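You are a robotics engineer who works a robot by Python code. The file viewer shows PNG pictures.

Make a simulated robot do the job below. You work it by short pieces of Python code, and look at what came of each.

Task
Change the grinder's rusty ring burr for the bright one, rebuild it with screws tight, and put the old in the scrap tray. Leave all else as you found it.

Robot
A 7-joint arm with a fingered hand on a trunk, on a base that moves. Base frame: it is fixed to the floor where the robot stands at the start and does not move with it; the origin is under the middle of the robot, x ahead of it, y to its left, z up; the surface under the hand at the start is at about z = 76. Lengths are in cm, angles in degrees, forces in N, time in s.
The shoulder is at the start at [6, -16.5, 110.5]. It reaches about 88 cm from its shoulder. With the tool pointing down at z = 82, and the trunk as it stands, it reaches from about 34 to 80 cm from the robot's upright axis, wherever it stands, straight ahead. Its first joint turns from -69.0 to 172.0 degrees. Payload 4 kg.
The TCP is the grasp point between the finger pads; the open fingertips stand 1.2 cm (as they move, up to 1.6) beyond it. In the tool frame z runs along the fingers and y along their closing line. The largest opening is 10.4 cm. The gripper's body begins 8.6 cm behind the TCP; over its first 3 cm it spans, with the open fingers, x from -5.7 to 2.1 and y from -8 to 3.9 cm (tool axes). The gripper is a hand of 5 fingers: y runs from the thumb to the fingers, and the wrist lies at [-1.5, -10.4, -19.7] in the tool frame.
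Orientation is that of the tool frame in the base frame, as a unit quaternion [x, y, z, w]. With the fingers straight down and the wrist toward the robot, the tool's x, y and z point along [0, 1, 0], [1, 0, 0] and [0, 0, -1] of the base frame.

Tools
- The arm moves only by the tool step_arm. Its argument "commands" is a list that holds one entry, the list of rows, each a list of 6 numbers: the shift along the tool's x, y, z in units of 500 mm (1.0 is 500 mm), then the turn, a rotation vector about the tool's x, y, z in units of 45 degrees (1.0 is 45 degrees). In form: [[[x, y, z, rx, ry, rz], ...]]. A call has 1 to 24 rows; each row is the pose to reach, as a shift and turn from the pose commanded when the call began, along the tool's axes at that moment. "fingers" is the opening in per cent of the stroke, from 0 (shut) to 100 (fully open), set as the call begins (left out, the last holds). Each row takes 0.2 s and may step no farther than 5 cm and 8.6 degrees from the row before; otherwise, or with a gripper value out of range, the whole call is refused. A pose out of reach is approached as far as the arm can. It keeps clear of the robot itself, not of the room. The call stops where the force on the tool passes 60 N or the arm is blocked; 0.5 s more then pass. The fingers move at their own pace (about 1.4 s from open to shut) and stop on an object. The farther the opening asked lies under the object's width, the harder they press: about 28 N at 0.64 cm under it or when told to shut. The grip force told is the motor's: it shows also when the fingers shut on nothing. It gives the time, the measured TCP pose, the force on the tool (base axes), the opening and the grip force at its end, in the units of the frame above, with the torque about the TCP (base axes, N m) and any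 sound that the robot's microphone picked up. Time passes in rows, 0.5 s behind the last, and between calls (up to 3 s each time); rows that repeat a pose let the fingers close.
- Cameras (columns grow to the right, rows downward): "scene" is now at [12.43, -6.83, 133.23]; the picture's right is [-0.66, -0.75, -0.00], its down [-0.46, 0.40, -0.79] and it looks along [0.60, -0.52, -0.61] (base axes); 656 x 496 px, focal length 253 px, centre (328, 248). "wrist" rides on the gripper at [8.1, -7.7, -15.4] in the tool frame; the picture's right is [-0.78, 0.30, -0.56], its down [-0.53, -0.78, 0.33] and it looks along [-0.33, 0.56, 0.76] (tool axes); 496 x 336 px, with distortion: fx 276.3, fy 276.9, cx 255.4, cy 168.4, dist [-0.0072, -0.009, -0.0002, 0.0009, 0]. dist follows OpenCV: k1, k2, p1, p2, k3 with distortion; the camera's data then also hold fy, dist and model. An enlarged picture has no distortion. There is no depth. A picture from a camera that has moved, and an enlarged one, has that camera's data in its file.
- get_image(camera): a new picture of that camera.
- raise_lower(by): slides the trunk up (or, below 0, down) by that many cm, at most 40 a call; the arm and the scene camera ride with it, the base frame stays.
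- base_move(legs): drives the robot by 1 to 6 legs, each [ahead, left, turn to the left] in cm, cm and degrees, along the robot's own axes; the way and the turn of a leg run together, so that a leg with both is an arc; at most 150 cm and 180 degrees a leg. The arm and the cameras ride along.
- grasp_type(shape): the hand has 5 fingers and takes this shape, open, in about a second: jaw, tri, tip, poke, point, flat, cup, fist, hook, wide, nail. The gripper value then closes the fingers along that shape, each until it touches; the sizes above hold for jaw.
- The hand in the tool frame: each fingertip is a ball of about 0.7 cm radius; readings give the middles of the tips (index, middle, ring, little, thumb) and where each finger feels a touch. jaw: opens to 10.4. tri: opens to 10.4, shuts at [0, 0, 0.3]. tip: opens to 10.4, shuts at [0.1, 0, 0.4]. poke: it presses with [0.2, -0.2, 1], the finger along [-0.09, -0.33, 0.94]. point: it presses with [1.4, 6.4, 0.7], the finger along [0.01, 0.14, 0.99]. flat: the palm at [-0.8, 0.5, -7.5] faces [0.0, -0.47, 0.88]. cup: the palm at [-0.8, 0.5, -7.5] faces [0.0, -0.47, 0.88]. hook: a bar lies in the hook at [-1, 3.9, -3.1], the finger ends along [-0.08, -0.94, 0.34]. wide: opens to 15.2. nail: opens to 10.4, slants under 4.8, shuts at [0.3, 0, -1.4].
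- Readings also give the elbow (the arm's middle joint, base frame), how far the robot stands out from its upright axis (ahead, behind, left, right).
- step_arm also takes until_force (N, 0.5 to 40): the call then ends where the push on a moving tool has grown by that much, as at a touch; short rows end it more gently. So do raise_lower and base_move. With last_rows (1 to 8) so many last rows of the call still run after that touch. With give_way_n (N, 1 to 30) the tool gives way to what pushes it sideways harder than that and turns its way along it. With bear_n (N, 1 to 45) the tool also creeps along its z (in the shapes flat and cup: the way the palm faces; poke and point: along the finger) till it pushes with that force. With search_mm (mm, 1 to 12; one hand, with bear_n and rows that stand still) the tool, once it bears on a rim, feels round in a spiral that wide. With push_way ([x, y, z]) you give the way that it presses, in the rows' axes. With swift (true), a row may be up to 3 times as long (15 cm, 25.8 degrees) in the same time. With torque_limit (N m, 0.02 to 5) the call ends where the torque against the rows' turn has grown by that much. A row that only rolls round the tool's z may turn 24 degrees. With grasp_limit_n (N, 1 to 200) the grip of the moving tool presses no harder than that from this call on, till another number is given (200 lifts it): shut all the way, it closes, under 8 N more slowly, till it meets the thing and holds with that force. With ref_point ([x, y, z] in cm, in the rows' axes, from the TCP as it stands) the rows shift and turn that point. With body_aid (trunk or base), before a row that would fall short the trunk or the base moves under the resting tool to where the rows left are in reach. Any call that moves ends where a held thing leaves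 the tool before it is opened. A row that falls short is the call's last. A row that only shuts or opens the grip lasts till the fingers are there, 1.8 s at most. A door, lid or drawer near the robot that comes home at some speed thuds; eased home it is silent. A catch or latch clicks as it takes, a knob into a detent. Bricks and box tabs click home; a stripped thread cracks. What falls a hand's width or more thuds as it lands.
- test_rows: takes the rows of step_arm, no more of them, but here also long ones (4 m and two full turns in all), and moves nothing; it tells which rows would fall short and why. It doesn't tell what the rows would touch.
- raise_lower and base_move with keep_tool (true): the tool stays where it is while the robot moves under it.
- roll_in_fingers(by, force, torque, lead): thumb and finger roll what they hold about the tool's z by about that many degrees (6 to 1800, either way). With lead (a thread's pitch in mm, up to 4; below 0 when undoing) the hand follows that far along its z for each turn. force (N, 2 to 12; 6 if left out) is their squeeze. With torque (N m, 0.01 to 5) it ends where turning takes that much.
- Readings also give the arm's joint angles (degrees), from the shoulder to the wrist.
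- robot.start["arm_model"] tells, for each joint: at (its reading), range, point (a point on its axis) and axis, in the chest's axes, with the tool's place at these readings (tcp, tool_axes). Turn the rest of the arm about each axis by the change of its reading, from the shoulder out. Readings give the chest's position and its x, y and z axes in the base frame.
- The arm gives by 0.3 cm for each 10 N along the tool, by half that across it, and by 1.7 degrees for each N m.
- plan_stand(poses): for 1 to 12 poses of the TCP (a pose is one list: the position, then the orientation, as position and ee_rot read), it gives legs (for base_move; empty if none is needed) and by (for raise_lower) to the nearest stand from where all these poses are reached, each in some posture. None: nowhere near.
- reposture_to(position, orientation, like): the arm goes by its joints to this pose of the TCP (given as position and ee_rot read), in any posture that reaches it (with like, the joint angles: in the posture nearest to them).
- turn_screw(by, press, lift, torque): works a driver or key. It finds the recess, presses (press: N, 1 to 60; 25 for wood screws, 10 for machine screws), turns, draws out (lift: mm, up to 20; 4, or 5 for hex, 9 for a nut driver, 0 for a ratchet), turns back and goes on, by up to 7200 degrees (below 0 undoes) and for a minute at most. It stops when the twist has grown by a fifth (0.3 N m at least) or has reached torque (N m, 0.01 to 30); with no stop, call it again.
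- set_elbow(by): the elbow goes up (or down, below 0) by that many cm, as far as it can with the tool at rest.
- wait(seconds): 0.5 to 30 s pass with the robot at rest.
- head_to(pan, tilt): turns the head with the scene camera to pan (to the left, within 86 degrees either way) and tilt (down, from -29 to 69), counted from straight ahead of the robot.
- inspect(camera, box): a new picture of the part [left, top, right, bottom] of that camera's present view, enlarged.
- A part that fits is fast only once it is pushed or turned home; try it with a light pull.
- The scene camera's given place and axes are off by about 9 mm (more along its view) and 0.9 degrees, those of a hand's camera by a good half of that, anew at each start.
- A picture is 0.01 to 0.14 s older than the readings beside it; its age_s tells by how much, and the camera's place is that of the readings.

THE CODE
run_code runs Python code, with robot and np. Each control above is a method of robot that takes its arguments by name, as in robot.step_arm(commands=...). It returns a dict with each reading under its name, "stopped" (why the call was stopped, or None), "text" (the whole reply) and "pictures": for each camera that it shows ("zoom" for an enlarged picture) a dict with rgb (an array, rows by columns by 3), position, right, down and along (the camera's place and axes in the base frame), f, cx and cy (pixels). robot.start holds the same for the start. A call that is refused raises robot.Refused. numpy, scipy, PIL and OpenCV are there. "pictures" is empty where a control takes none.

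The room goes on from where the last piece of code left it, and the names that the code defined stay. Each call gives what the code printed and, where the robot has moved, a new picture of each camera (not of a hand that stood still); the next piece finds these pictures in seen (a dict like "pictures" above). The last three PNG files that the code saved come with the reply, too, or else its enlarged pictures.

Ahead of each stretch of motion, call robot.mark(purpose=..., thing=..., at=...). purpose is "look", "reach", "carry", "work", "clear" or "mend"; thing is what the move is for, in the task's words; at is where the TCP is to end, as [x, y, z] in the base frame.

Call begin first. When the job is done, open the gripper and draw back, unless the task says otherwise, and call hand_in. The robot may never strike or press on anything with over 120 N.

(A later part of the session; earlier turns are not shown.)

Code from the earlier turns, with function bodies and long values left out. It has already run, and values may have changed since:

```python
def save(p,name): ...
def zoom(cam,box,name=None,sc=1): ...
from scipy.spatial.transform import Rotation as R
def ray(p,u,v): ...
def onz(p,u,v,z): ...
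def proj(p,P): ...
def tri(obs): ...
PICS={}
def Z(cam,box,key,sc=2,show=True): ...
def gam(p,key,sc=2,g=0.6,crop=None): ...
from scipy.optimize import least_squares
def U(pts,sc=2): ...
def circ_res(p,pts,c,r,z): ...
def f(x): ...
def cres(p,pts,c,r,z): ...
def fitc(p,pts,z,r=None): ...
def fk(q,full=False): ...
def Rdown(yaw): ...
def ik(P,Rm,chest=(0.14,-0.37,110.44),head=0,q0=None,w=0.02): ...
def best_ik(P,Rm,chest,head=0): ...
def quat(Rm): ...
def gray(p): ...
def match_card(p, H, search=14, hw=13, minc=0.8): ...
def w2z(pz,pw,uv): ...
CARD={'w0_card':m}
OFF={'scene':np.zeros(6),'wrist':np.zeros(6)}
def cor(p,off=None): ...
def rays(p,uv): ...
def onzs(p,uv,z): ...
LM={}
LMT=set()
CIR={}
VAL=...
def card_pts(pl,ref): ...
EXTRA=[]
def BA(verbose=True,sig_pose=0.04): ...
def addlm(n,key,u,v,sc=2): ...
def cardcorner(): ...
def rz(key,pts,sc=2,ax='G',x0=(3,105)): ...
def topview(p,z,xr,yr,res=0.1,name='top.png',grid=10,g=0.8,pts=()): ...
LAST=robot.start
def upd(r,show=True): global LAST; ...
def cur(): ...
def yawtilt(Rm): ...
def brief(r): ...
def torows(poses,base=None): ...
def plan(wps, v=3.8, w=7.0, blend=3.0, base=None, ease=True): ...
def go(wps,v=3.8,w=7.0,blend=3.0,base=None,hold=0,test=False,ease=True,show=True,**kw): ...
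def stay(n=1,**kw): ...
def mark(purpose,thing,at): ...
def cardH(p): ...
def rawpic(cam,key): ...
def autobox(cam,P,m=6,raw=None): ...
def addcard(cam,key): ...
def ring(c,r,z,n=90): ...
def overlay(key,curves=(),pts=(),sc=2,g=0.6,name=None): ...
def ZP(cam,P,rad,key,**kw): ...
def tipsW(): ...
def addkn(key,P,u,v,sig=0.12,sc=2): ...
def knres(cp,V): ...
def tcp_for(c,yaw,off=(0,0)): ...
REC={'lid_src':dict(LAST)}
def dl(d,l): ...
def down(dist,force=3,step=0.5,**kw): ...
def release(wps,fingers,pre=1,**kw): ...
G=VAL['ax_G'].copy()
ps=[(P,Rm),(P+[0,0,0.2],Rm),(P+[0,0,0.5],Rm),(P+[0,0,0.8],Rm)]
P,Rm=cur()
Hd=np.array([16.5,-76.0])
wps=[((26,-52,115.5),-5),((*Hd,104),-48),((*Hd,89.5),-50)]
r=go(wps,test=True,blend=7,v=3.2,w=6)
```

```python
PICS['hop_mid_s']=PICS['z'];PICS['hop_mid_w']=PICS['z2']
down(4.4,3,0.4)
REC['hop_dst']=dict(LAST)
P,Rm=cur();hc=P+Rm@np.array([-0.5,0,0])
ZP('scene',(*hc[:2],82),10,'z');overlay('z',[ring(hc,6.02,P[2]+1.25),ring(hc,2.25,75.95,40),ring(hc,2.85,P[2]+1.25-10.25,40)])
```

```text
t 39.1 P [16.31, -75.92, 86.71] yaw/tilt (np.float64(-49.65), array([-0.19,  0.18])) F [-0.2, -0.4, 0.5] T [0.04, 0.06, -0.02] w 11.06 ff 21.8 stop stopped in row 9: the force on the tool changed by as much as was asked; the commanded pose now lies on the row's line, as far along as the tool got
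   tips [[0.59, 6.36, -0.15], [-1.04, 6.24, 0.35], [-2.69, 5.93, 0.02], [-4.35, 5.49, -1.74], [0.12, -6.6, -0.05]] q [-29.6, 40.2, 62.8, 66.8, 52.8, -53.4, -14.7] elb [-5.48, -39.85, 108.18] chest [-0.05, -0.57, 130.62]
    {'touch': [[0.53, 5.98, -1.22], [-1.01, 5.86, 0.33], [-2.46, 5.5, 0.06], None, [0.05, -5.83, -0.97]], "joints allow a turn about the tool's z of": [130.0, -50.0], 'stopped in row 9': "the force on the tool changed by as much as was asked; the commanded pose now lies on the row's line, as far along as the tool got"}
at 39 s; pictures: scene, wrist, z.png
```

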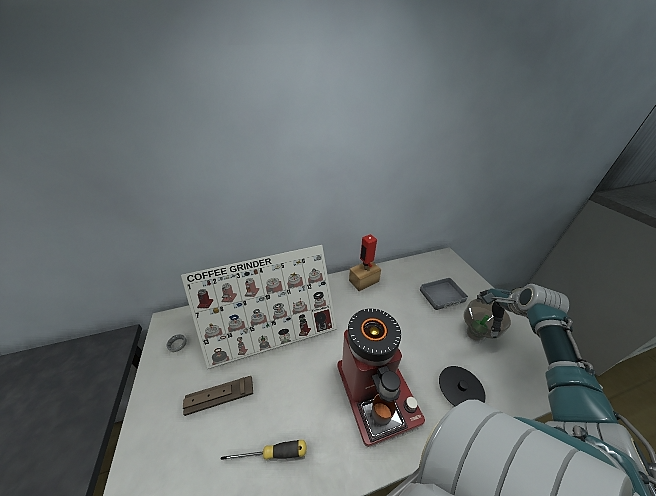

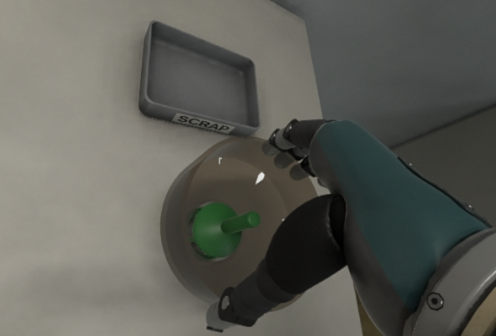

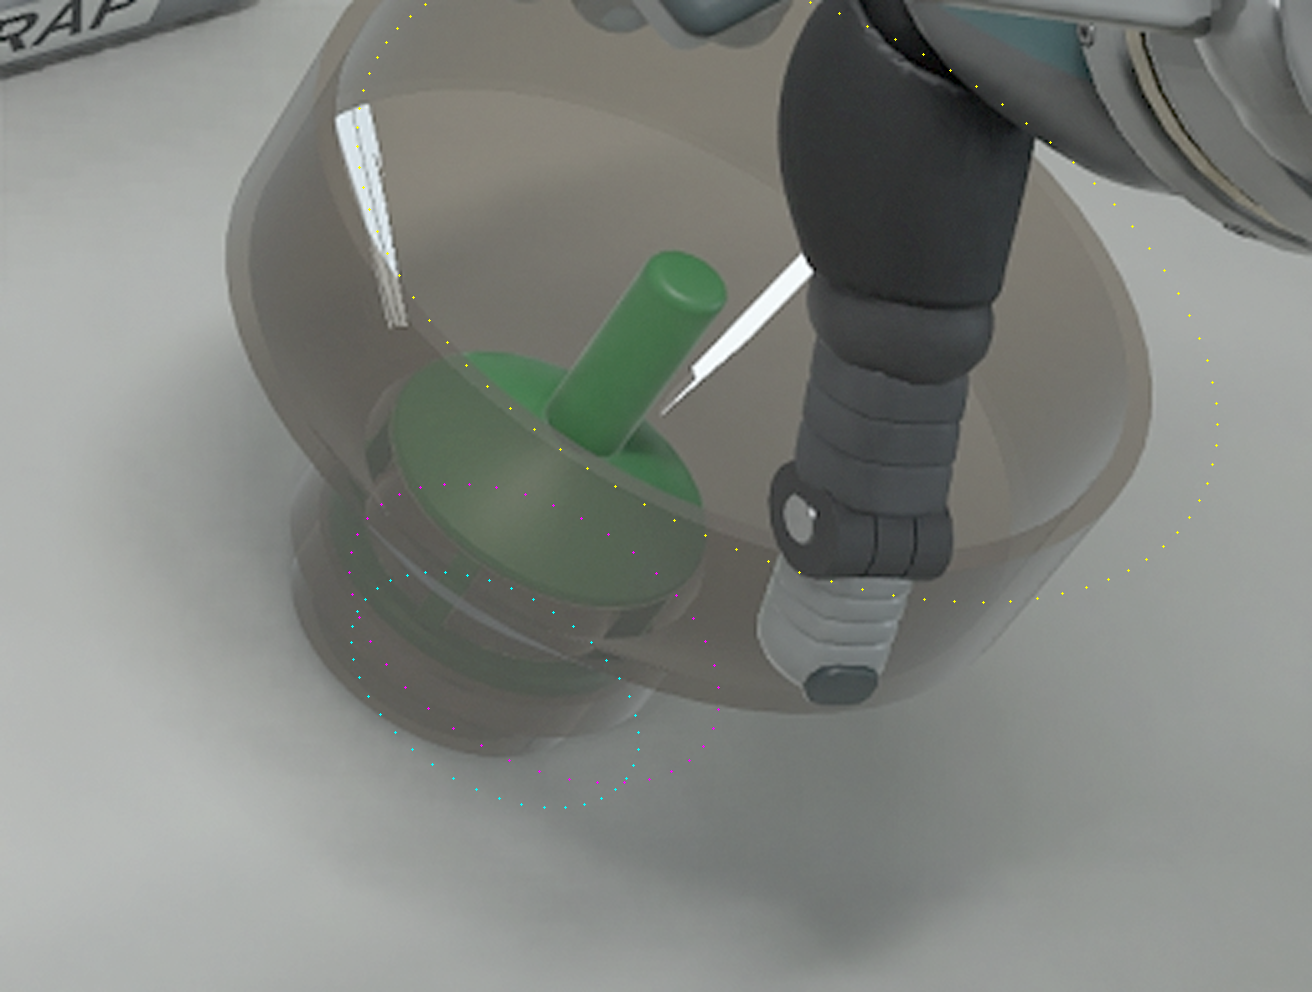

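```python
PICS['s6_hop']=PICS['z'];T6=tipsW()
overlay('s6_hop',[],T6)
ZP('wrist',(*hc[:2],83),9,'w6_hop');overlay('w6_hop',[ring(hc,6.02,P[2]+1.25)],T6)
mark('clear','hopper',(P[0],P[1],92))
P,Rm=cur()
release([(P+[0,0,5],Rm)],95,pre=3,v=2.0)
ZP('wrist',(*hc[:2],83),9,'w7_hop');overlay('w7_hop',[ring(hc,6.02,P[2]+1.25)])
```

```text
t 42.7 P [16.46, -76.03, 91.63] yaw/tilt (np.float64(-49.65), array([-0.04,  0.11])) F [-0.3, -0.2, 0.1] T [0.01, -0.03, -0.04] w 14.4 ff 0.1 stop None
   tips [[0.67, 7.93, -1.16], [-1.13, 8.03, -1.02], [-2.66, 8.0, -1.31], [-4.52, 7.52, -3.38], [0.0, -8.03, -1.11]] q [-33.1, 41.5, 67.0, 73.1, 52.7, -59.3, -10.7] elb [-6.64, -40.25, 109.66] chest [-0.06, -0.58, 130.63]
    {"joints allow a turn about the tool's z of": [140.0, -60.0]}
at 43 s; pictures: scene, wrist, s6_hop.png, w6_hop.png, w7_hop.png
```

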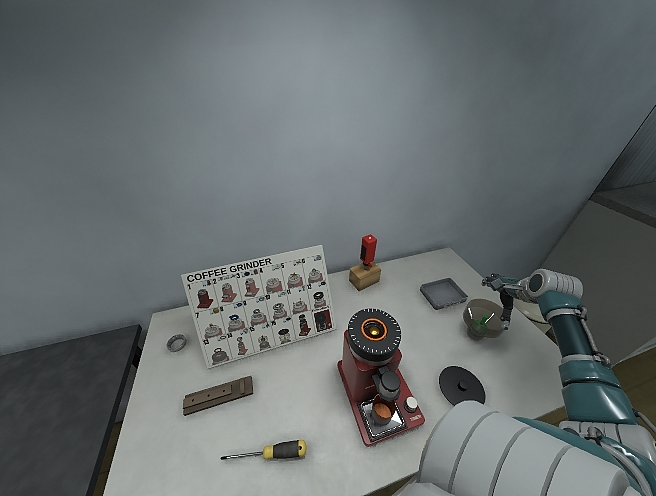

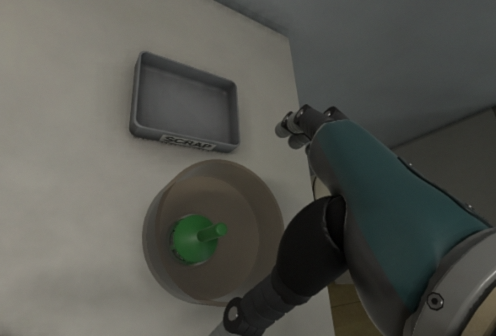

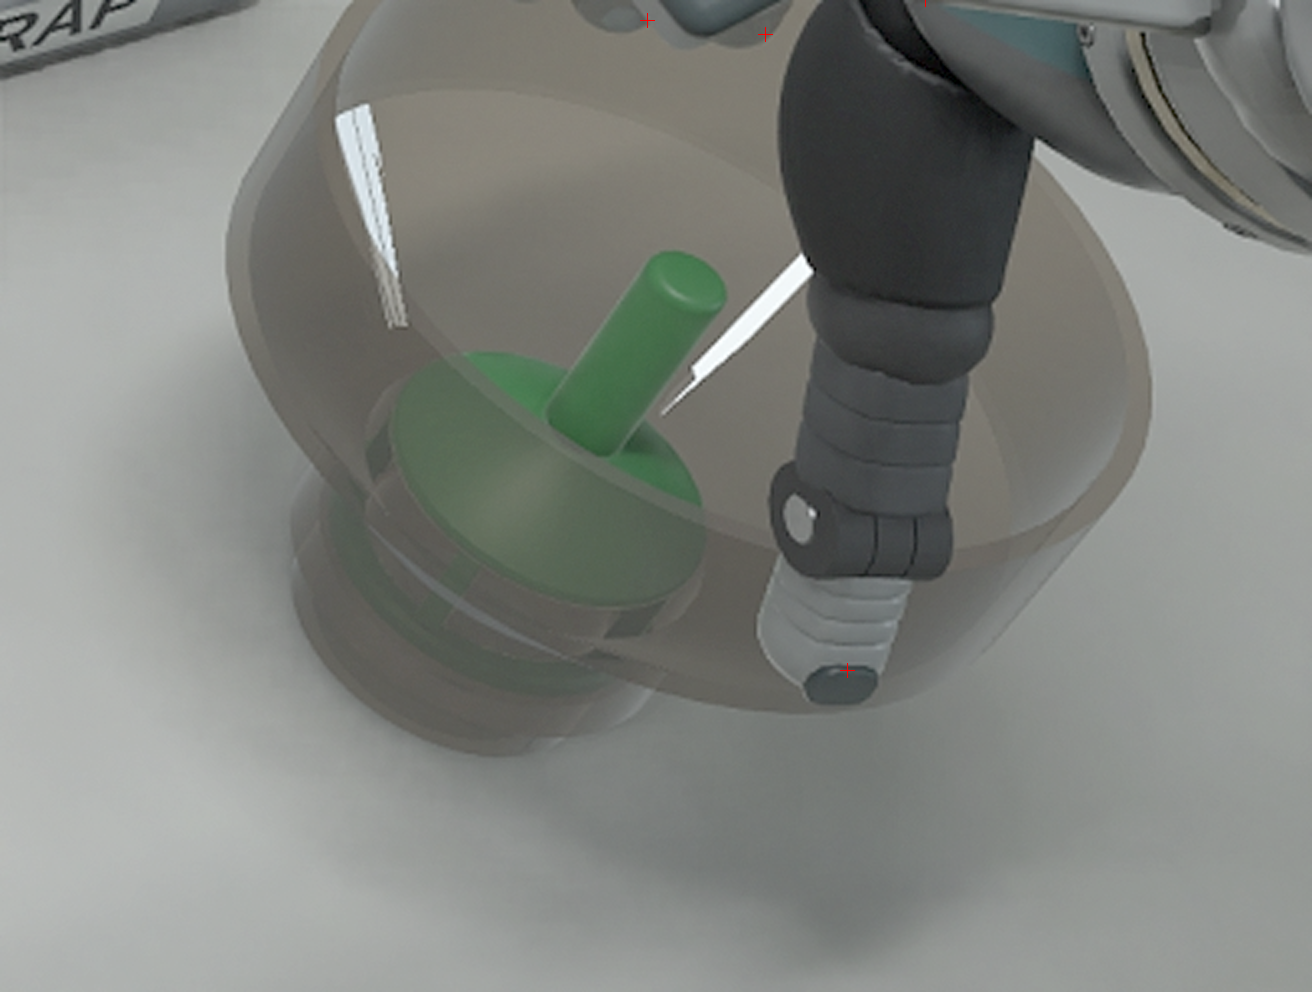

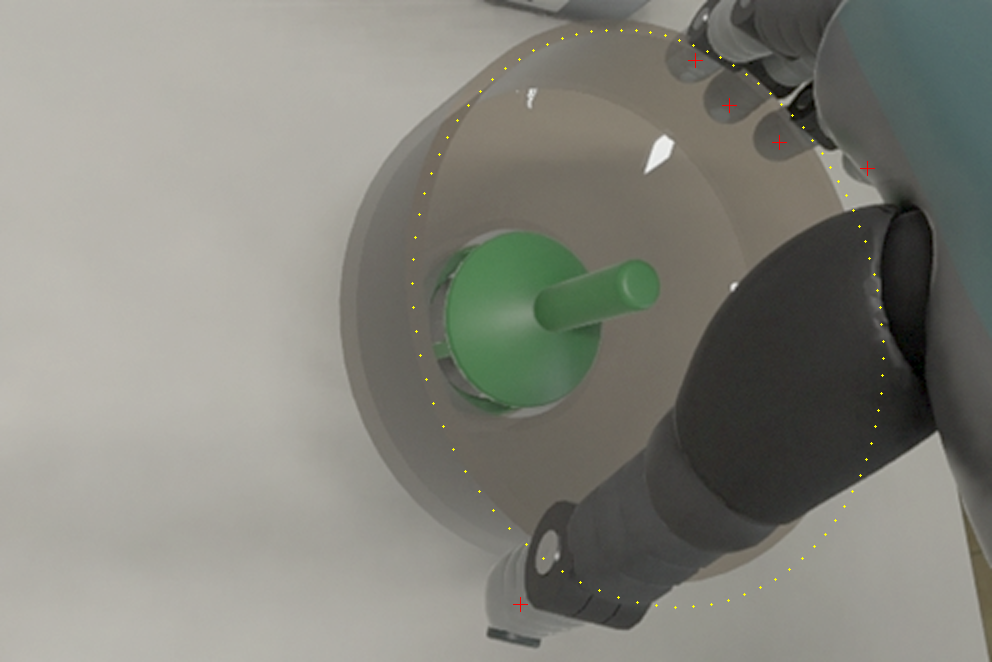

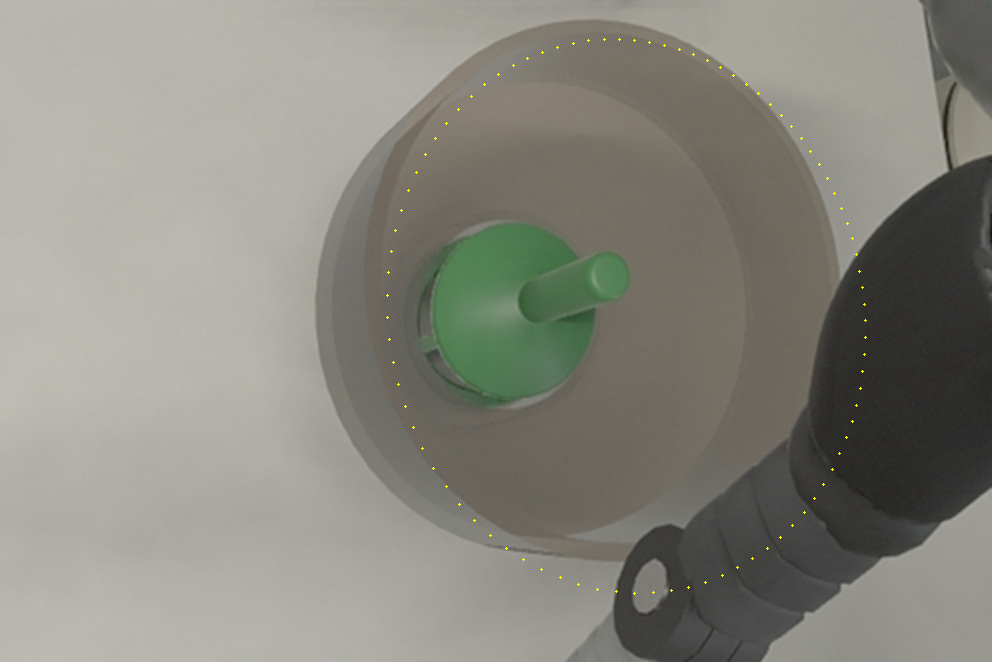

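```python
ZP('scene',(*hc[:2],84),10,'s7_hop');gam(PICS['s7_hop'],'s7_hop')
mark('reach','adjusting collar',(*G,100.6))
Pc=tcp_for((*G,105.5),20,(-0.3,0.1))
wps=[((19,-68,102),-38),((27,-48,109),0),(Pc+[0,0,2],20),(Pc,20)]
go(wps,blend=5,fingers=90)
addcard('wrist','w8_card')
ZP('wrist',(*G,101),7.5,'w8_col');overlay('w8_col',[ring(G,*VAL['c_coltop']),ring(G,*VAL['c_colbot']),ring(G,2.9,101.7,40)])
```

```text
t 46.1 P [30.91, -36.56, 105.57] yaw/tilt (np.float64(19.7), array([ 0.12, -0.23])) F [0.4, 0.4, 0.2] T [0.02, -0.02, 0.0] w 13.68 ff 0.1 stop None
   tips [[0.63, 7.54, -0.82], [-1.11, 7.5, -0.59], [-2.67, 7.57, -1.01], [-4.39, 7.22, -3.07], [0.05, -7.66, -0.79]] q [-40.8, 45.7, 55.1, 134.0, 77.1, -78.6, -13.4] elb [-7.91, -42.1, 112.68] chest [0.04, -0.49, 130.52]
    {"joints allow a turn about the tool's z of": [30.0, -190.0]}
w8_card 99
at 46 s; pictures: scene, wrist, s7_hop.png, w8_col.png
```

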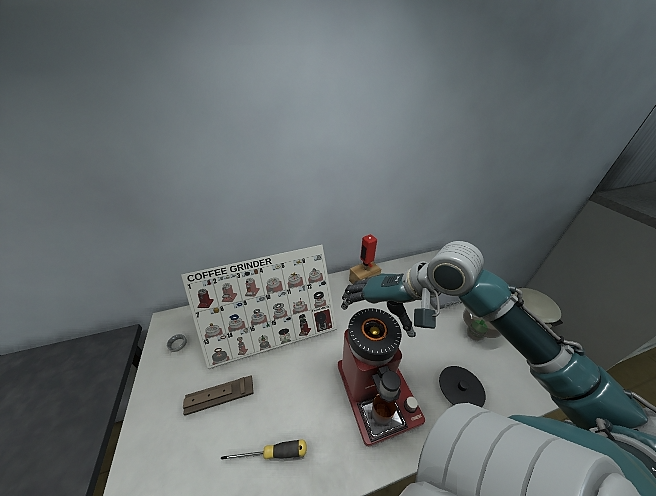

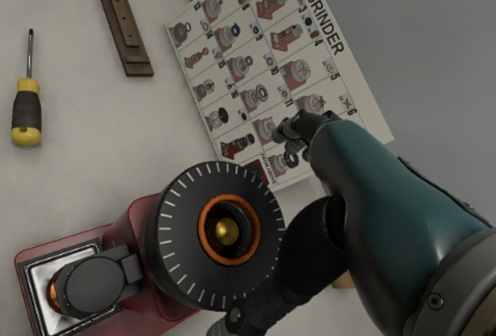

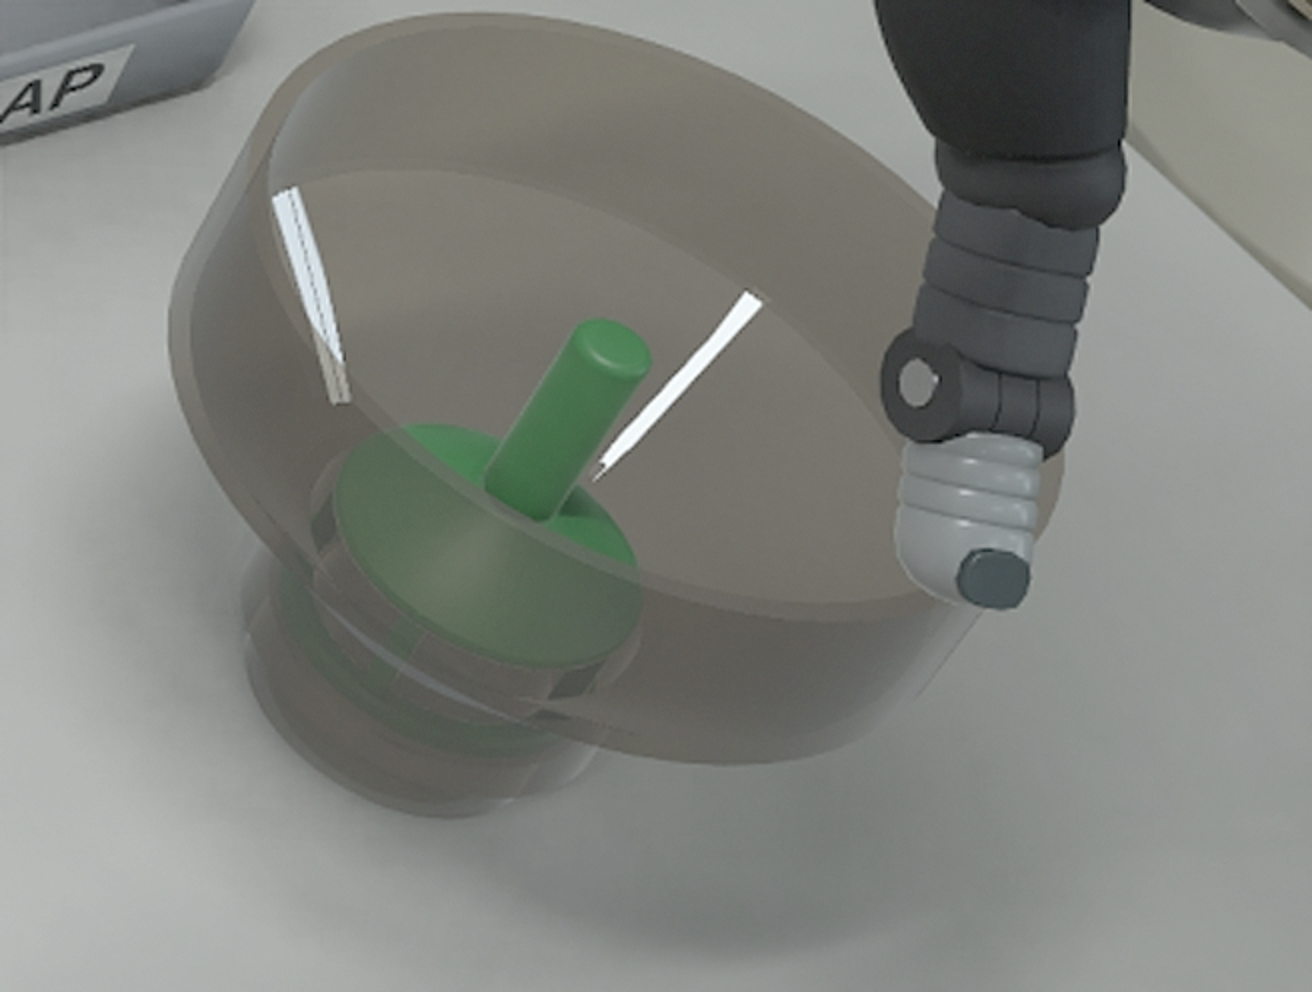

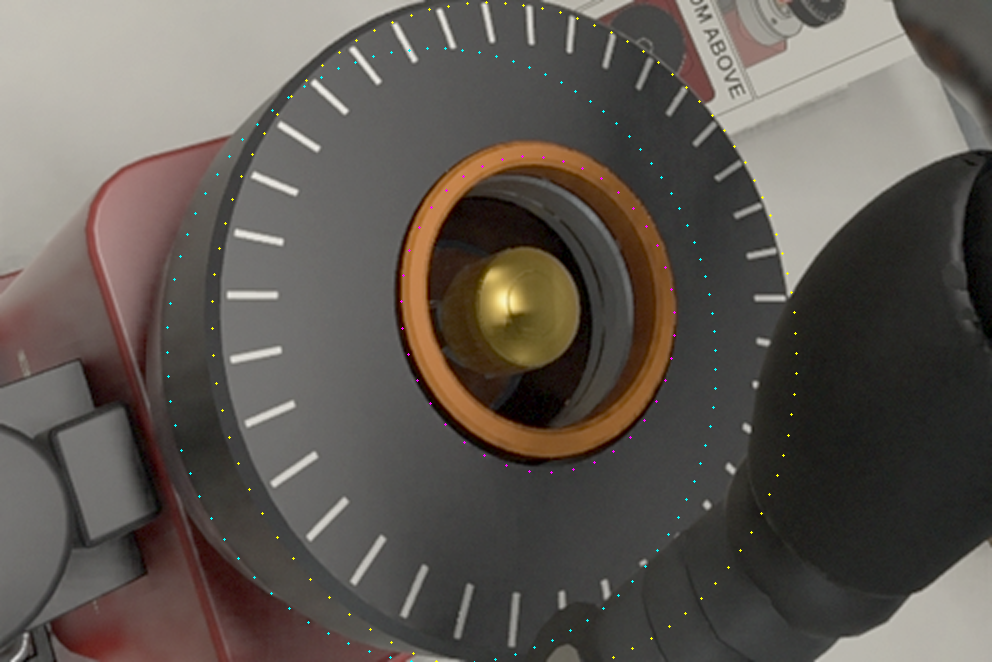

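```python
def cor(p,off=None):
    o=(OFF if off is None else off)[p['cam']]
    B=np.stack([p['right'],p['down'],p['along']],1).astype(float)
    u,_,vt=np.linalg.svd(B);B=u@vt
    B2=B@R.from_rotvec(np.radians(o[3:6])).as_matrix()
    q={k:v for k,v in p.items()}
    q['position']=np.array(p['position'])+B@o[:3];q['right'],q['down'],q['along']=B2.T
    if len(o)>6:
        q['f']=p['f']*(1+o[6]/100)
        if 'fy' in p: q['fy']=p['fy']*(1+o[6]/100)
    return q
for c in OFF: OFF[c]=np.r_[OFF[c][:6],0.]
SIGF=1.0
def BA(verbose=1):
    keys=['card','zt']+[k for k in VAL if k.startswith(('ax_','c_','x_'))]
    for n in LM:
        if 'l_'+n not in VAL:
            VAL['l_'+n]=tri([(cor(PICS[k]),u,v) for k,u,v in LM[n]])[0] if len(LM[n])>1 else onz(cor(PICS[LM[n][0][0]]),*LM[n][0][1:],76)
        keys.append('l_'+n)
    x0=np.concatenate([OFF['scene'],OFF['wrist']]+[VAL[k] for k in keys])
    def unpack(x):
        off={'scene':x[:7],'wrist':x[7:14]};i=14;V={}
        for k in keys: V[k]=x[i:i+len(VAL[k])];i+=len(VAL[k])
        return off,V
    def f(x,rep=False):
        off,V=unpack(x);C={}
        def cp(k):
            if k not in C: C[k]=cor(PICS[k],off)
            return C[k]
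        o=[('ps',off['scene']/np.array([.45,.45,.8,.6,.6,.6,SIGF])),('pw',off['wrist']/np.array([.3,.3,.6,.35,.35,.35,SIGF])),('zt',(V['zt']-76)/1.0)]
        P=card_pts(V['card'],cp('ref'))
        for k,m in CARD.items():
            p=cp(k);e=(proj(p,P[m[:,0].astype(int)])-m[:,1:])/p['f']
            o.append(('card_'+k,(e/0.001/np.sqrt(max(len(m)/8,1))).ravel()))
        for n,obs in LM.items():
            for k,u,v in obs:
                p=cp(k);o.append(('l_'+n+'_'+k,(proj(p,V['l_'+n])-[u,v])/p['f']/0.0015))
            if n in LMT: o.append(('t_'+n,(V['l_'+n][2:]-V['zt'])/0.1))
        for n,(ax,obs) in CIR.items():
            r,z=V['c_'+n]
            for k,pts in obs:
                Q=onzs(cp(k),pts,z);o.append(('c_'+n+'_'+k,(np.linalg.norm(Q[:,:2]-V['ax_'+ax],axis=1)-r)/0.06/np.sqrt(max(len(pts)/6,1))))
        for g in EXTRA: o+=g(cp,V)
        if rep: return o
        return np.concatenate([a for _,a in o])
    s=least_squares(f,x0,loss='soft_l1',f_scale=2.0)
    off,V=unpack(s.x);OFF.update(off);VAL.update(V)
    sd=np.sqrt(np.diag(np.linalg.pinv(s.jac.T@s.jac)));so,sV=unpack(sd)
    if verbose:
        for c in off: print(c,off[c],'+-',so[c])
        print('; '.join('%s %s'%(k,V[k]) for k in keys))
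        print('cost',round(s.cost,1),{n:round(float(np.sqrt((a**2).mean())),1) for n,a in f(s.x,True) if np.sqrt((a**2).mean())>0.75})
VAL['ax_H']=hc[:2].copy();VAL['c_hrimT']=np.array([6.02,87.9])
CIR['hrimT']=('H',[('w7_hop',U([(365,290),(385,165),(440,85),(520,33),(600,20),(700,50),(790,135),(835,240),(600,561),(500,545)])),('s7_hop',U([(280,85),(350,35),(470,13),(620,38),(800,118),(920,205),(1063,470),(1050,525),(900,613),(780,620),(620,580),(480,505),(350,395)]))])
CIR['guardtop']=('H',[]);CIR.pop('guardtop')
addlm('stemT','w7_hop',606,275);addlm('stemT','s7_hop',612,350)
addkn('s6_hop',T6[4],822,625,0.25)
for i,uv in [(0,(691,56)),(1,(728,99)),(2,(778,136))]: addkn('w6_hop',T6[i],*uv,0.12)
VAL['ax_C']=G.copy();VAL['c_col2']=np.array([6.07,101.6])
CIR['col2']=('C',[('w8_col',U([(290,92),(350,38),(430,5),(600,17),(680,72),(745,165),(785,280),(207,300),(220,420),(275,545),(360,625)])),('s5_col',U([(57,390),(85,215),(165,90),(280,15),(900,50),(1060,175),(1180,340),(1237,550),(1200,750),(1090,890),(900,975),(600,975),(330,850),(150,660)]))])
BA()
```

```text
scene [-0.12  0.07  0.18 -1.45 -0.33 -0.37 -0.56] +- [0.09 0.08 0.21 0.08 0.08 0.06 0.31]
wrist [ 0.28  0.1  -0.89  0.18 -0.23  0.05 -0.93] +- [0.05 0.06 0.14 0.08 0.06 0.08 0.26]
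card [-0.39 -0.63 16.87]; zt [76.02]; ax_G [ 30.9  -37.08]; c_lidtop [  6.04 112.28]; c_coltop [  6.1  101.54]; c_colbot [ 6.08 98.65]; c_knobbot [  1.17 112.28]; c_hoprim [  6.05 111.75]; ax_H [ 16.56 -75.98]; c_hrimT [ 5.93 87.86]; ax_C [ 31.04 -37.09]; c_col2 [  6.17 101.39]; l_h1 [57.01  3.19 78.04]; l_h2 [55.47 -0.49 78.  ]; l_h3 [53.92 -4.18 77.97]; l_rackFR [ 48.78 -10.11  76.02]; l_stemT [ 16.63 -75.92  86.58]
cost 78.1 {'ps': 1.0, 'pw': 0.8, 'c_lidtop_s0_lid': 1.3, 'c_lidtop_w0_lid': 0.9, 'c_coltop_w4_hop': 1.2, 'c_colbot_w1_lid': 1.6, 'c_hrimT_w7_hop': 0.8, 'c_col2_w8_col': 0.9, 'c_col2_s5_col': 1.4, 'kn1': 1.0, 'kn7': 1.1}
at 46 s; pictures: none, as the robot has not moved
```

```python
C0=VAL['ax_C'].copy()
Pc=tcp_for((*C0,100.45),20,(-0.3,0.1))
go([(Pc,20)],v=1.8)
stay(1,fingers=0,grasp_limit_n=22)
stay(2)
REC['col_src']=dict(LAST)
ZP('scene',(*G,101),9,'z');overlay('z',[ring(C0,6.1,101.5)],tipsW())
```

```text
t 47.5 P [30.85, -37.07, 100.39] yaw/tilt (np.float64(20.27), array([0., 0.])) F [0.3, -0.7, -0.1] T [-0.02, -0.01, 0.05] w 13.68 ff 0.1 stop None
   tips [[0.63, 7.54, -0.82], [-1.11, 7.5, -0.59], [-2.67, 7.57, -1.01], [-4.39, 7.22, -3.07], [0.05, -7.66, -0.79]] q [-41.8, 41.5, 48.3, 130.7, 72.3, -72.9, -19.7] elb [-9.37, -39.92, 111.63] chest [0.06, -0.48, 130.52]
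    {"joints allow a turn about the tool's z of": [50.0, -190.0]}
t 49.2 P [30.69, -37.07, 100.56] yaw/tilt (np.float64(20.27), array([0., 0.])) F [0.9, -1.7, 3.2] T [0.01, 0.15, 0.06] w 11.52 ff 21.8 stop None
   tips [[0.6, 6.71, -0.17], [-1.12, 6.52, 0.12], [-2.75, 6.07, 0.05], [-4.29, 5.71, -1.87], [0.0, -6.35, -0.05]] q [-41.8, 41.7, 48.4, 130.7, 72.4, -73.1, -19.5] elb [-9.48, -40.17, 111.53] chest [0.02, -0.47, 130.52]
    {'mean force': [0.12, -0.2, 1.18], 'touch': [[0.57, 6.09, -1.23], [-1.04, 5.95, 0.12], [-2.55, 5.51, -0.12], None, [0.13, -5.96, -0.7]], "joints allow a turn about the tool's z of": [50.0, -190.0]}
t 49.7 P [30.68, -37.07, 100.6] yaw/tilt (np.float64(20.2), array([-0.13, -0.19])) F [-0.7, -1.8, 4.9] T [-0.05, 0.18, 0.02] w 11.38 ff 21.8 stop None
   tips [[0.6, 6.71, -0.17], [-1.12, 6.52, 0.12], [-2.75, 6.07, 0.05], [-4.29, 5.71, -1.87], [0.06, -6.39, -0.03]] q [-41.8, 41.8, 48.5, 130.7, 72.5, -73.2, -19.5] elb [-9.06, -40.52, 111.52] chest [0.01, -0.47, 130.52]
    {'mean force': [-0.21, -1.88, 4.52], 'touch': [[0.63, 6.09, -1.17], [-0.96, 5.96, 0.16], [-2.6, 5.58, -0.07], None, [0.24, -5.89, -0.75]], "joints allow a turn about the tool's z of": [50.0, -190.0]}
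at 50 s; pictures: scene, wrist, z.png
```

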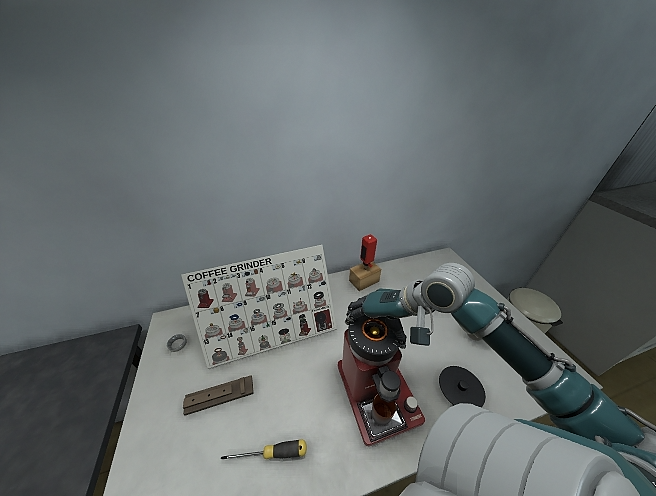

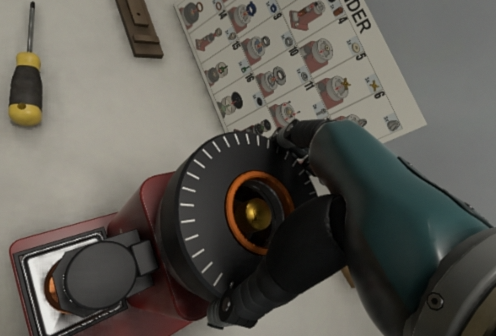

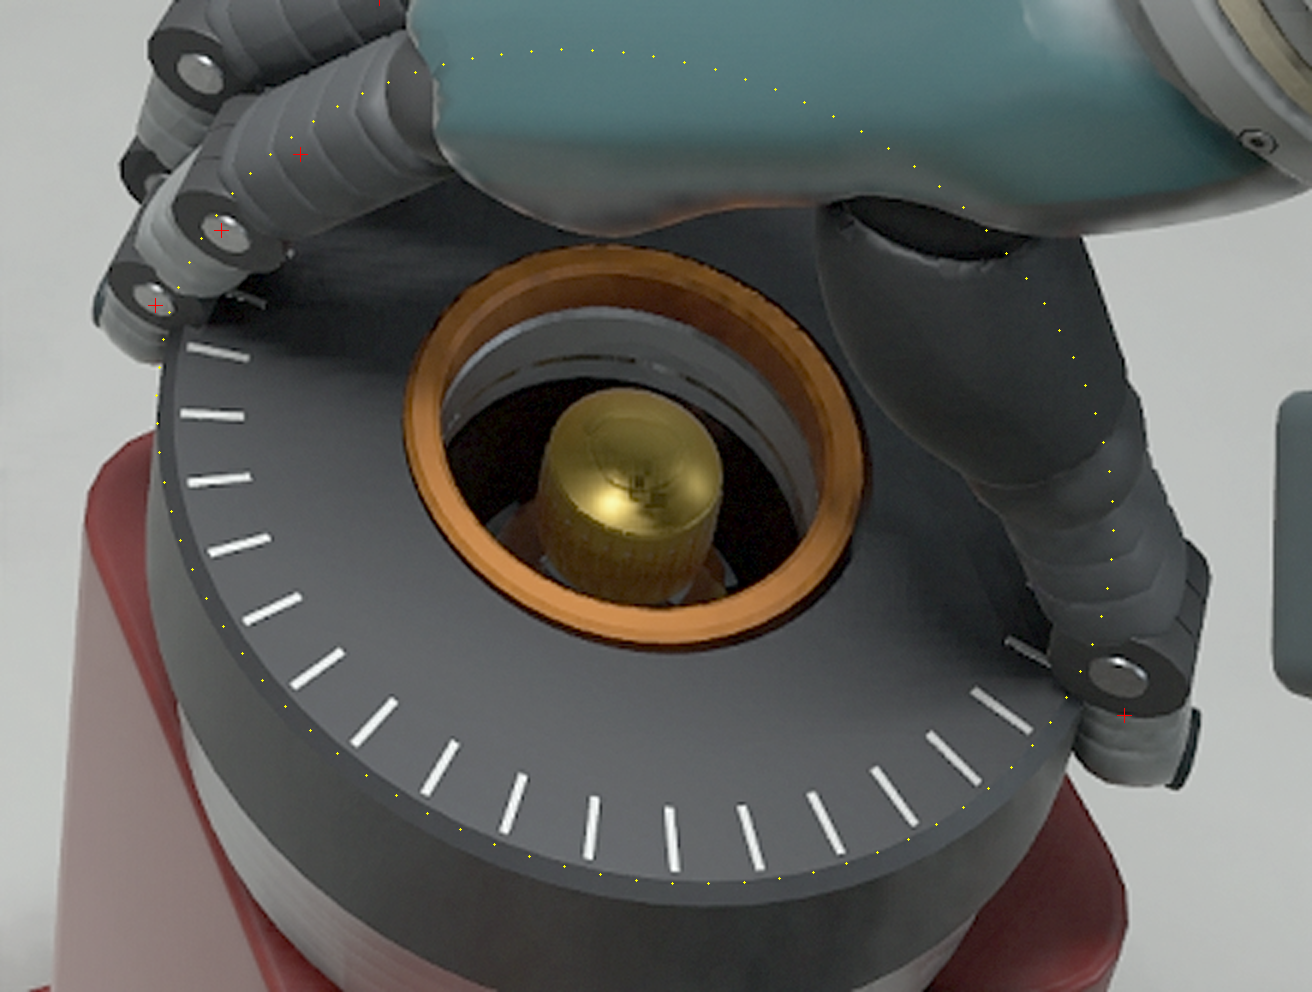

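```python
Cd=np.array([25.0,-61.0])
mark('carry','adjusting collar',(*Cd,78))
P,Rm=cur()
go([(P+[0,-0.05,4.8],Rdown(20.2))],v=0.8,until_force=12)
REC['col_up']=dict(LAST)
ZP('scene',(*G,102),9,'z');gam(PICS['z'],'z')
```

```text
t 52.2 P [30.69, -37.02, 105.32] yaw/tilt (np.float64(20.11), array([0.04, 0.25])) F [0.7, 0.9, -0.7] T [0.01, 0.01, -0.02] w 11.24 ff 22.0 stop None
   tips [[0.72, 6.7, -0.24], [-0.96, 6.52, 0.2], [-2.7, 6.06, 0.04], [-4.29, 5.71, -1.87], [-0.21, -6.43, -0.05]] q [-40.8, 45.1, 55.4, 132.9, 78.1, -78.7, -15.4] elb [-8.17, -41.93, 112.36] chest [0.08, -0.49, 130.51]
    {'touch': [[0.77, 6.1, -1.2], [-0.95, 6.09, 0.06], [-2.53, 5.54, -0.09], None, [-0.03, -5.81, -0.92]], "joints allow a turn about the tool's z of": [30.0, -190.0]}
at 52 s; pictures: scene, wrist, z.png
```

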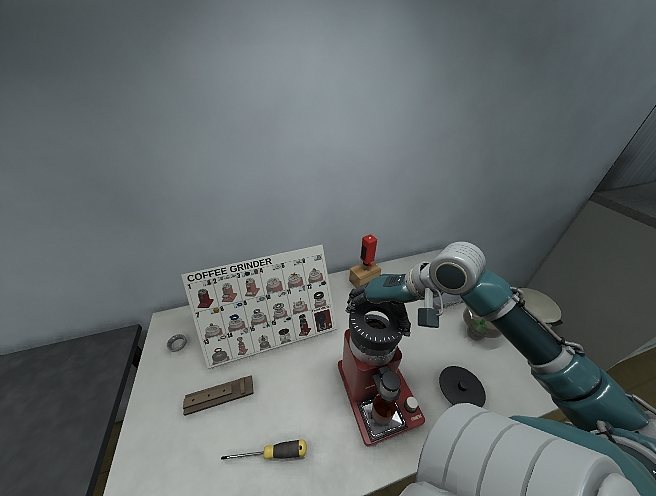

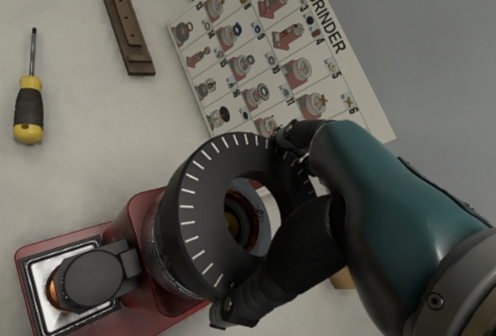

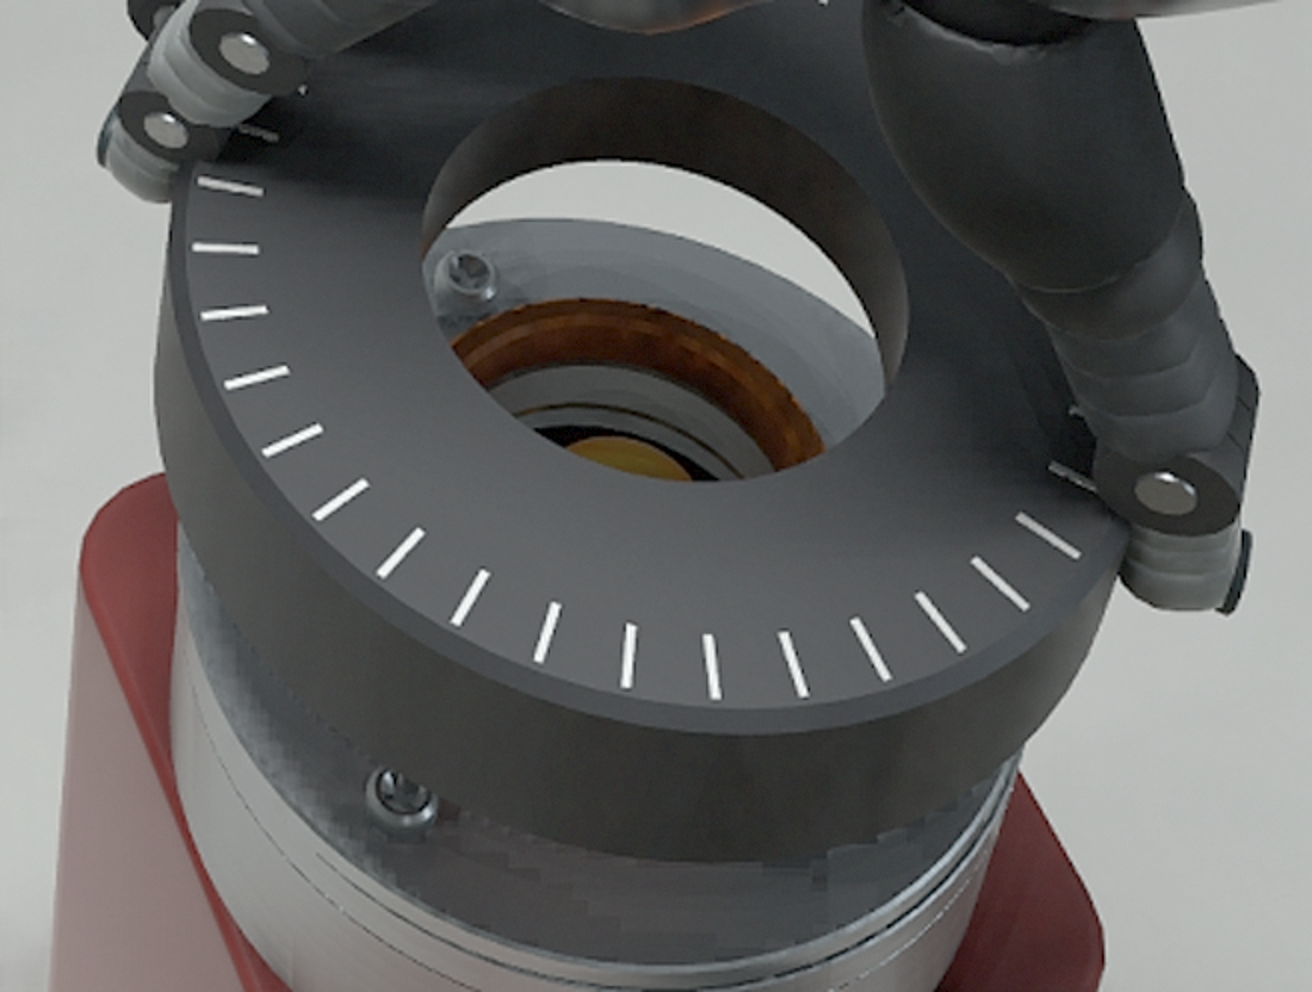

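```python
wps=[((27.5,-52,106),-10),((*Cd,98),-38),((*Cd,80),-40)]
go(wps,blend=5,v=3.5)
down(3.2,3,0.4)
REC['col_dst']=dict(LAST)
ZP('scene',(*G,100),7,'s9_pl');gam(PICS['s9_pl'],'s9_pl')
```

```text
t 55.9 P [25.01, -60.96, 79.75] yaw/tilt (np.float64(-40.05), array([-0.06, -0.15])) F [0.1, 0.2, -0.8] T [-0.01, -0.02, 0.01] w 11.3 ff 22.5 stop None
   tips [[0.62, 6.6, -0.3], [-1.07, 6.37, 0.18], [-2.67, 5.9, 0.04], [-4.29, 5.71, -1.87], [0.09, -6.38, -0.21]] q [-29.3, 27.3, 45.4, 88.0, 39.5, -48.0, -0.9] elb [-7.24, -33.31, 103.97] chest [0.06, -0.53, 130.57]
    {'touch': [[0.64, 6.15, -1.13], [-0.99, 5.99, 0.09], [-2.5, 5.47, -0.1], None, [0.24, -5.88, -1.03]], "joints allow a turn about the tool's z of": [200.0, -130.0]}
t 57.8 P [25.14, -61.12, 77.64] yaw/tilt (np.float64(-40.2), array([-0.15,  0.06])) F [0.1, -0.7, -0.4] T [0.02, 0.04, 0.0] w 11.25 ff 22.1 stop stopped in row 7: the force on the tool changed by as much as was asked; the commanded pose now lies on the row's line, as far along as the tool got
   tips [[0.62, 6.6, -0.3], [-0.97, 6.4, 0.22], [-2.64, 5.91, 0.01], [-4.29, 5.71, -1.87], [-0.11, -6.44, -0.1]] q [-27.7, 27.2, 43.7, 83.9, 39.5, -45.1, -2.4] elb [-6.68, -32.89, 103.83] chest [0.05, -0.53, 130.56]
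    {'touch': [[0.69, 6.12, -1.09], [-0.83, 6.01, 0.15], [-2.49, 5.52, 0.04], None, [0.05, -5.94, -1.0]], "joints allow a turn about the tool's z of": [180.0, -110.0], 'stopped in row 7': "the force on the tool changed by as much as was asked; the commanded pose now lies on the row's line, as far along as the tool got"}
at 58 s; pictures: scene, wrist, s9_pl.png
```

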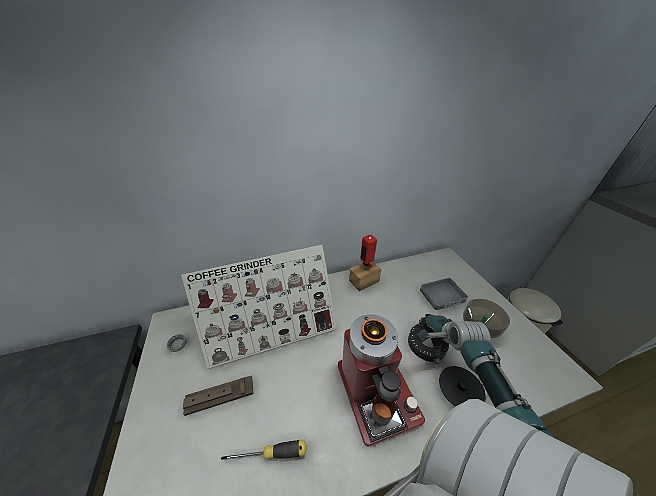

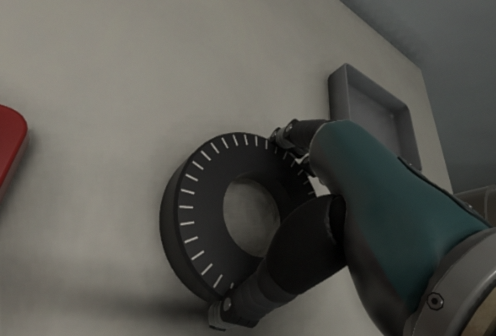

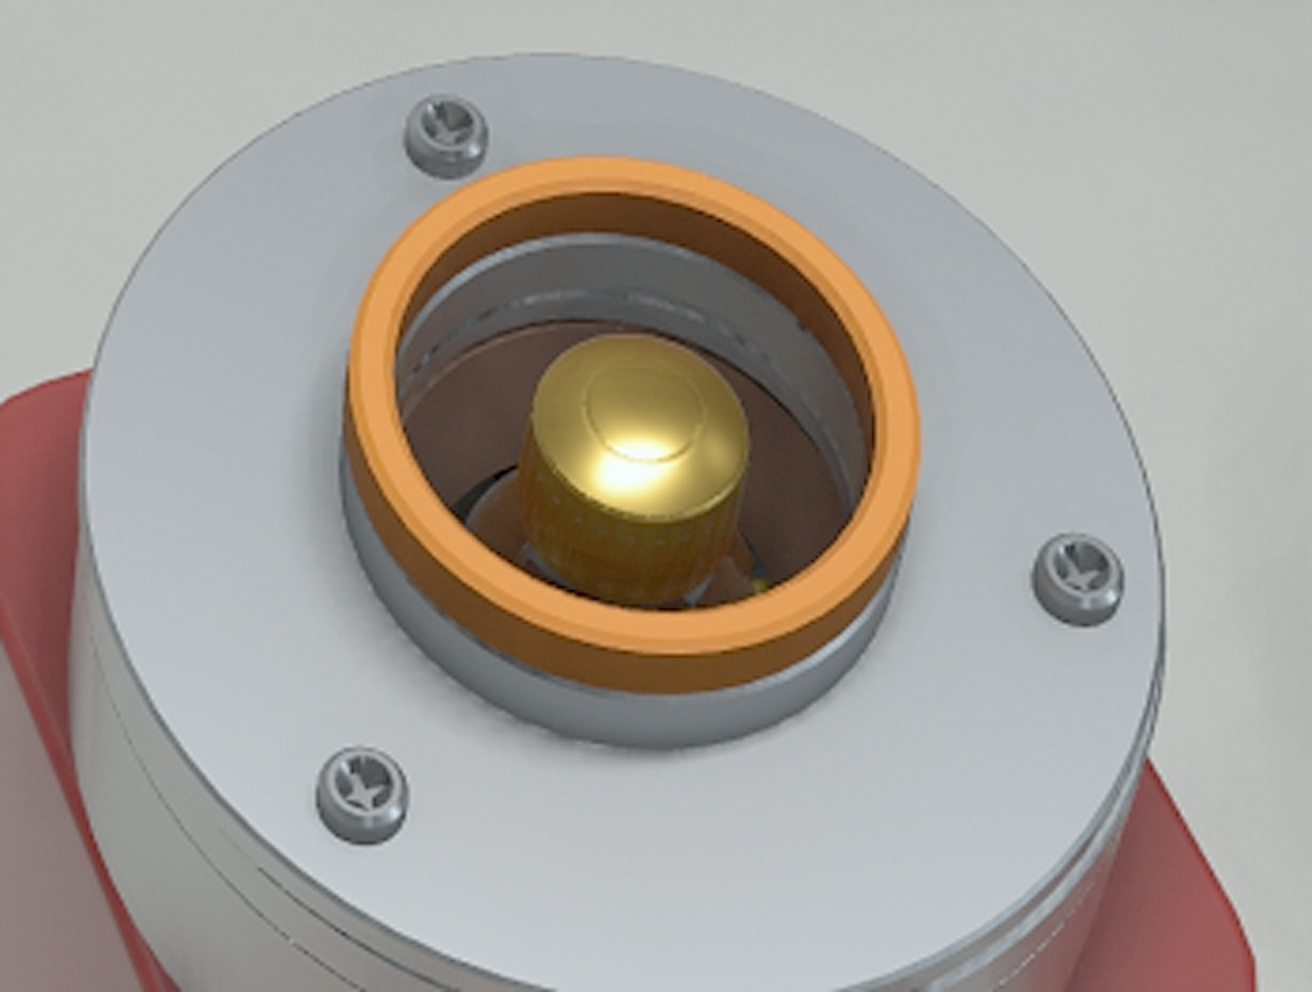

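```python
k='s9_pl';pc=cor(PICS[k])
print('plate top',rz(k,[(85,410),(120,265),(230,140),(400,66),(560,53),(750,95),(950,205),(1100,380),(1160,570),(1135,740),(1030,890),(880,975),(430,945),(250,825),(130,650)],x0=(5.6,100)))
print('boss bottom',rz(k,[(340,480),(365,570),(450,672),(560,730),(660,747),(780,718),(865,650)],x0=(2.85,100)))
print('seal bottom',rz(k,[(350,470),(400,565),(500,650),(660,693),(800,655),(880,590)],x0=(2.8,101)))
print('seal top',rz(k,[(350,370),(400,255),(490,178),(600,155),(740,190),(860,290),(920,420),(890,545),(790,628),(660,655),(500,610),(390,510)],x0=(2.8,101.7)))
print('seal top in',rz(k,[(397,370),(430,280),(520,208),(600,192),(720,220),(830,315),(876,430),(840,535),(750,597),(660,612),(520,570),(430,480)],x0=(2.3,101.7)))
print('nut top',rz(k,[(532,410),(560,355),(620,334),(700,365),(749,440),(725,500),(660,521),(570,490)],x0=(1.1,100)))
print('burr top in',rz(k,[(405,400),(480,340),(590,321),(720,350),(810,420),(850,490)],x0=(2.4,99.5)))
for z in [100.0,100.3]:
    Sx=onzs(pc,U([(447,122),(1078,567),(362,780)]),z);print(Sx,Sx.mean(0),np.linalg.norm(Sx[:,:2]-Sx.mean(0)[:2],axis=1),np.degrees(np.arctan2(*(Sx[:,:2]-Sx.mean(0)[:2]).T[::-1])))
pd=cor(PICS['s3_drv'])
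bl=onzs(pd,U([(361,746),(503,898),(789,761)]),76.0);print('block bottom',bl)
def height(p,uv,xy):
    o,d=rays(p,U([uv]));d=d[0];t=((np.array(xy[:2])-o[:2])@d[:2])/(d[:2]@d[:2]);return o+d*t
tops=[height(pd,uv,b) for uv,b in zip([(374,577),(523,727),(819,591)],bl)];print(np.array(tops))
zb=np.mean([t[2] for t in tops]);hole=onzs(pd,U([(597,583)]),zb)[0];print('hole',hole)
print('top',height(pd,(656,141),hole))
PICS['s0_drv']=PICS['s0_lid']
```

```text
plate top (array([ 5.6 , 99.69]), np.float64(0.108))
boss bottom (array([ 2.94, 99.87]), np.float64(0.041))
seal bottom (array([  2.92, 100.78]), np.float64(0.082))
seal top (array([  2.91, 101.46]), np.float64(0.079))
seal top in (array([  2.44, 101.5 ]), np.float64(0.063))
nut top (array([  1.1 , 100.97]), np.float64(0.03))
burr top in (array([ 2.61, 99.03]), np.float64(0.025))
[[ 35.16 -38.96 100.  ]
 [ 27.18 -39.86 100.  ]
 [ 30.38 -32.51 100.  ]] [ 30.91 -37.11 100.  ] [4.64 4.63 4.63] [ -23.47 -143.59   96.54]
[[ 35.03 -38.78 100.3 ]
 [ 27.1  -39.68 100.3 ]
 [ 30.28 -32.37 100.3 ]] [ 30.8  -36.94 100.3 ] [4.61 4.61 4.6 ] [ -23.47 -143.59   96.54]
block bottom [[ 62.63 -61.57  76.  ]
 [ 55.76 -60.47  76.  ]
 [ 53.95 -70.73  76.  ]]
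[[ 62.62 -61.58  82.9 ]
 [ 55.75 -60.48  82.93]
 [ 53.97 -70.71  82.93]]
hole [ 58.3  -66.19  82.92]
top [ 58.25 -66.23  98.55]
at 58 s; pictures: none, as the robot has not moved
```

```python
ZP('scene',(79,1,77),5,'s9_burr');gam(PICS['s9_burr'],'s9_burr')
tp=onzs(pd,U([(548,138),(665,88),(764,166),(645,214)]),98.45);print(tp,tp.mean(0))
for i in range(4):
    e=tp[(i+1)%4]-tp[i];print(np.linalg.norm(e).round(2),np.degrees(np.arctan2(e[1],e[0])).round(1))
ZP('scene',(58.3,-66.2,87),4,'s9_bar');gam(PICS['s9_bar'],'s9_bar')
```

```text
[[ 60.24 -64.33  98.45]
 [ 59.76 -68.26  98.45]
 [ 55.83 -67.62  98.45]
 [ 56.45 -63.83  98.45]] [ 58.07 -66.01  98.45]
3.96 -97.0
3.98 170.7
3.84 80.6
3.82 -7.5
at 58 s; pictures: s9_burr.png, s9_bar.png
```

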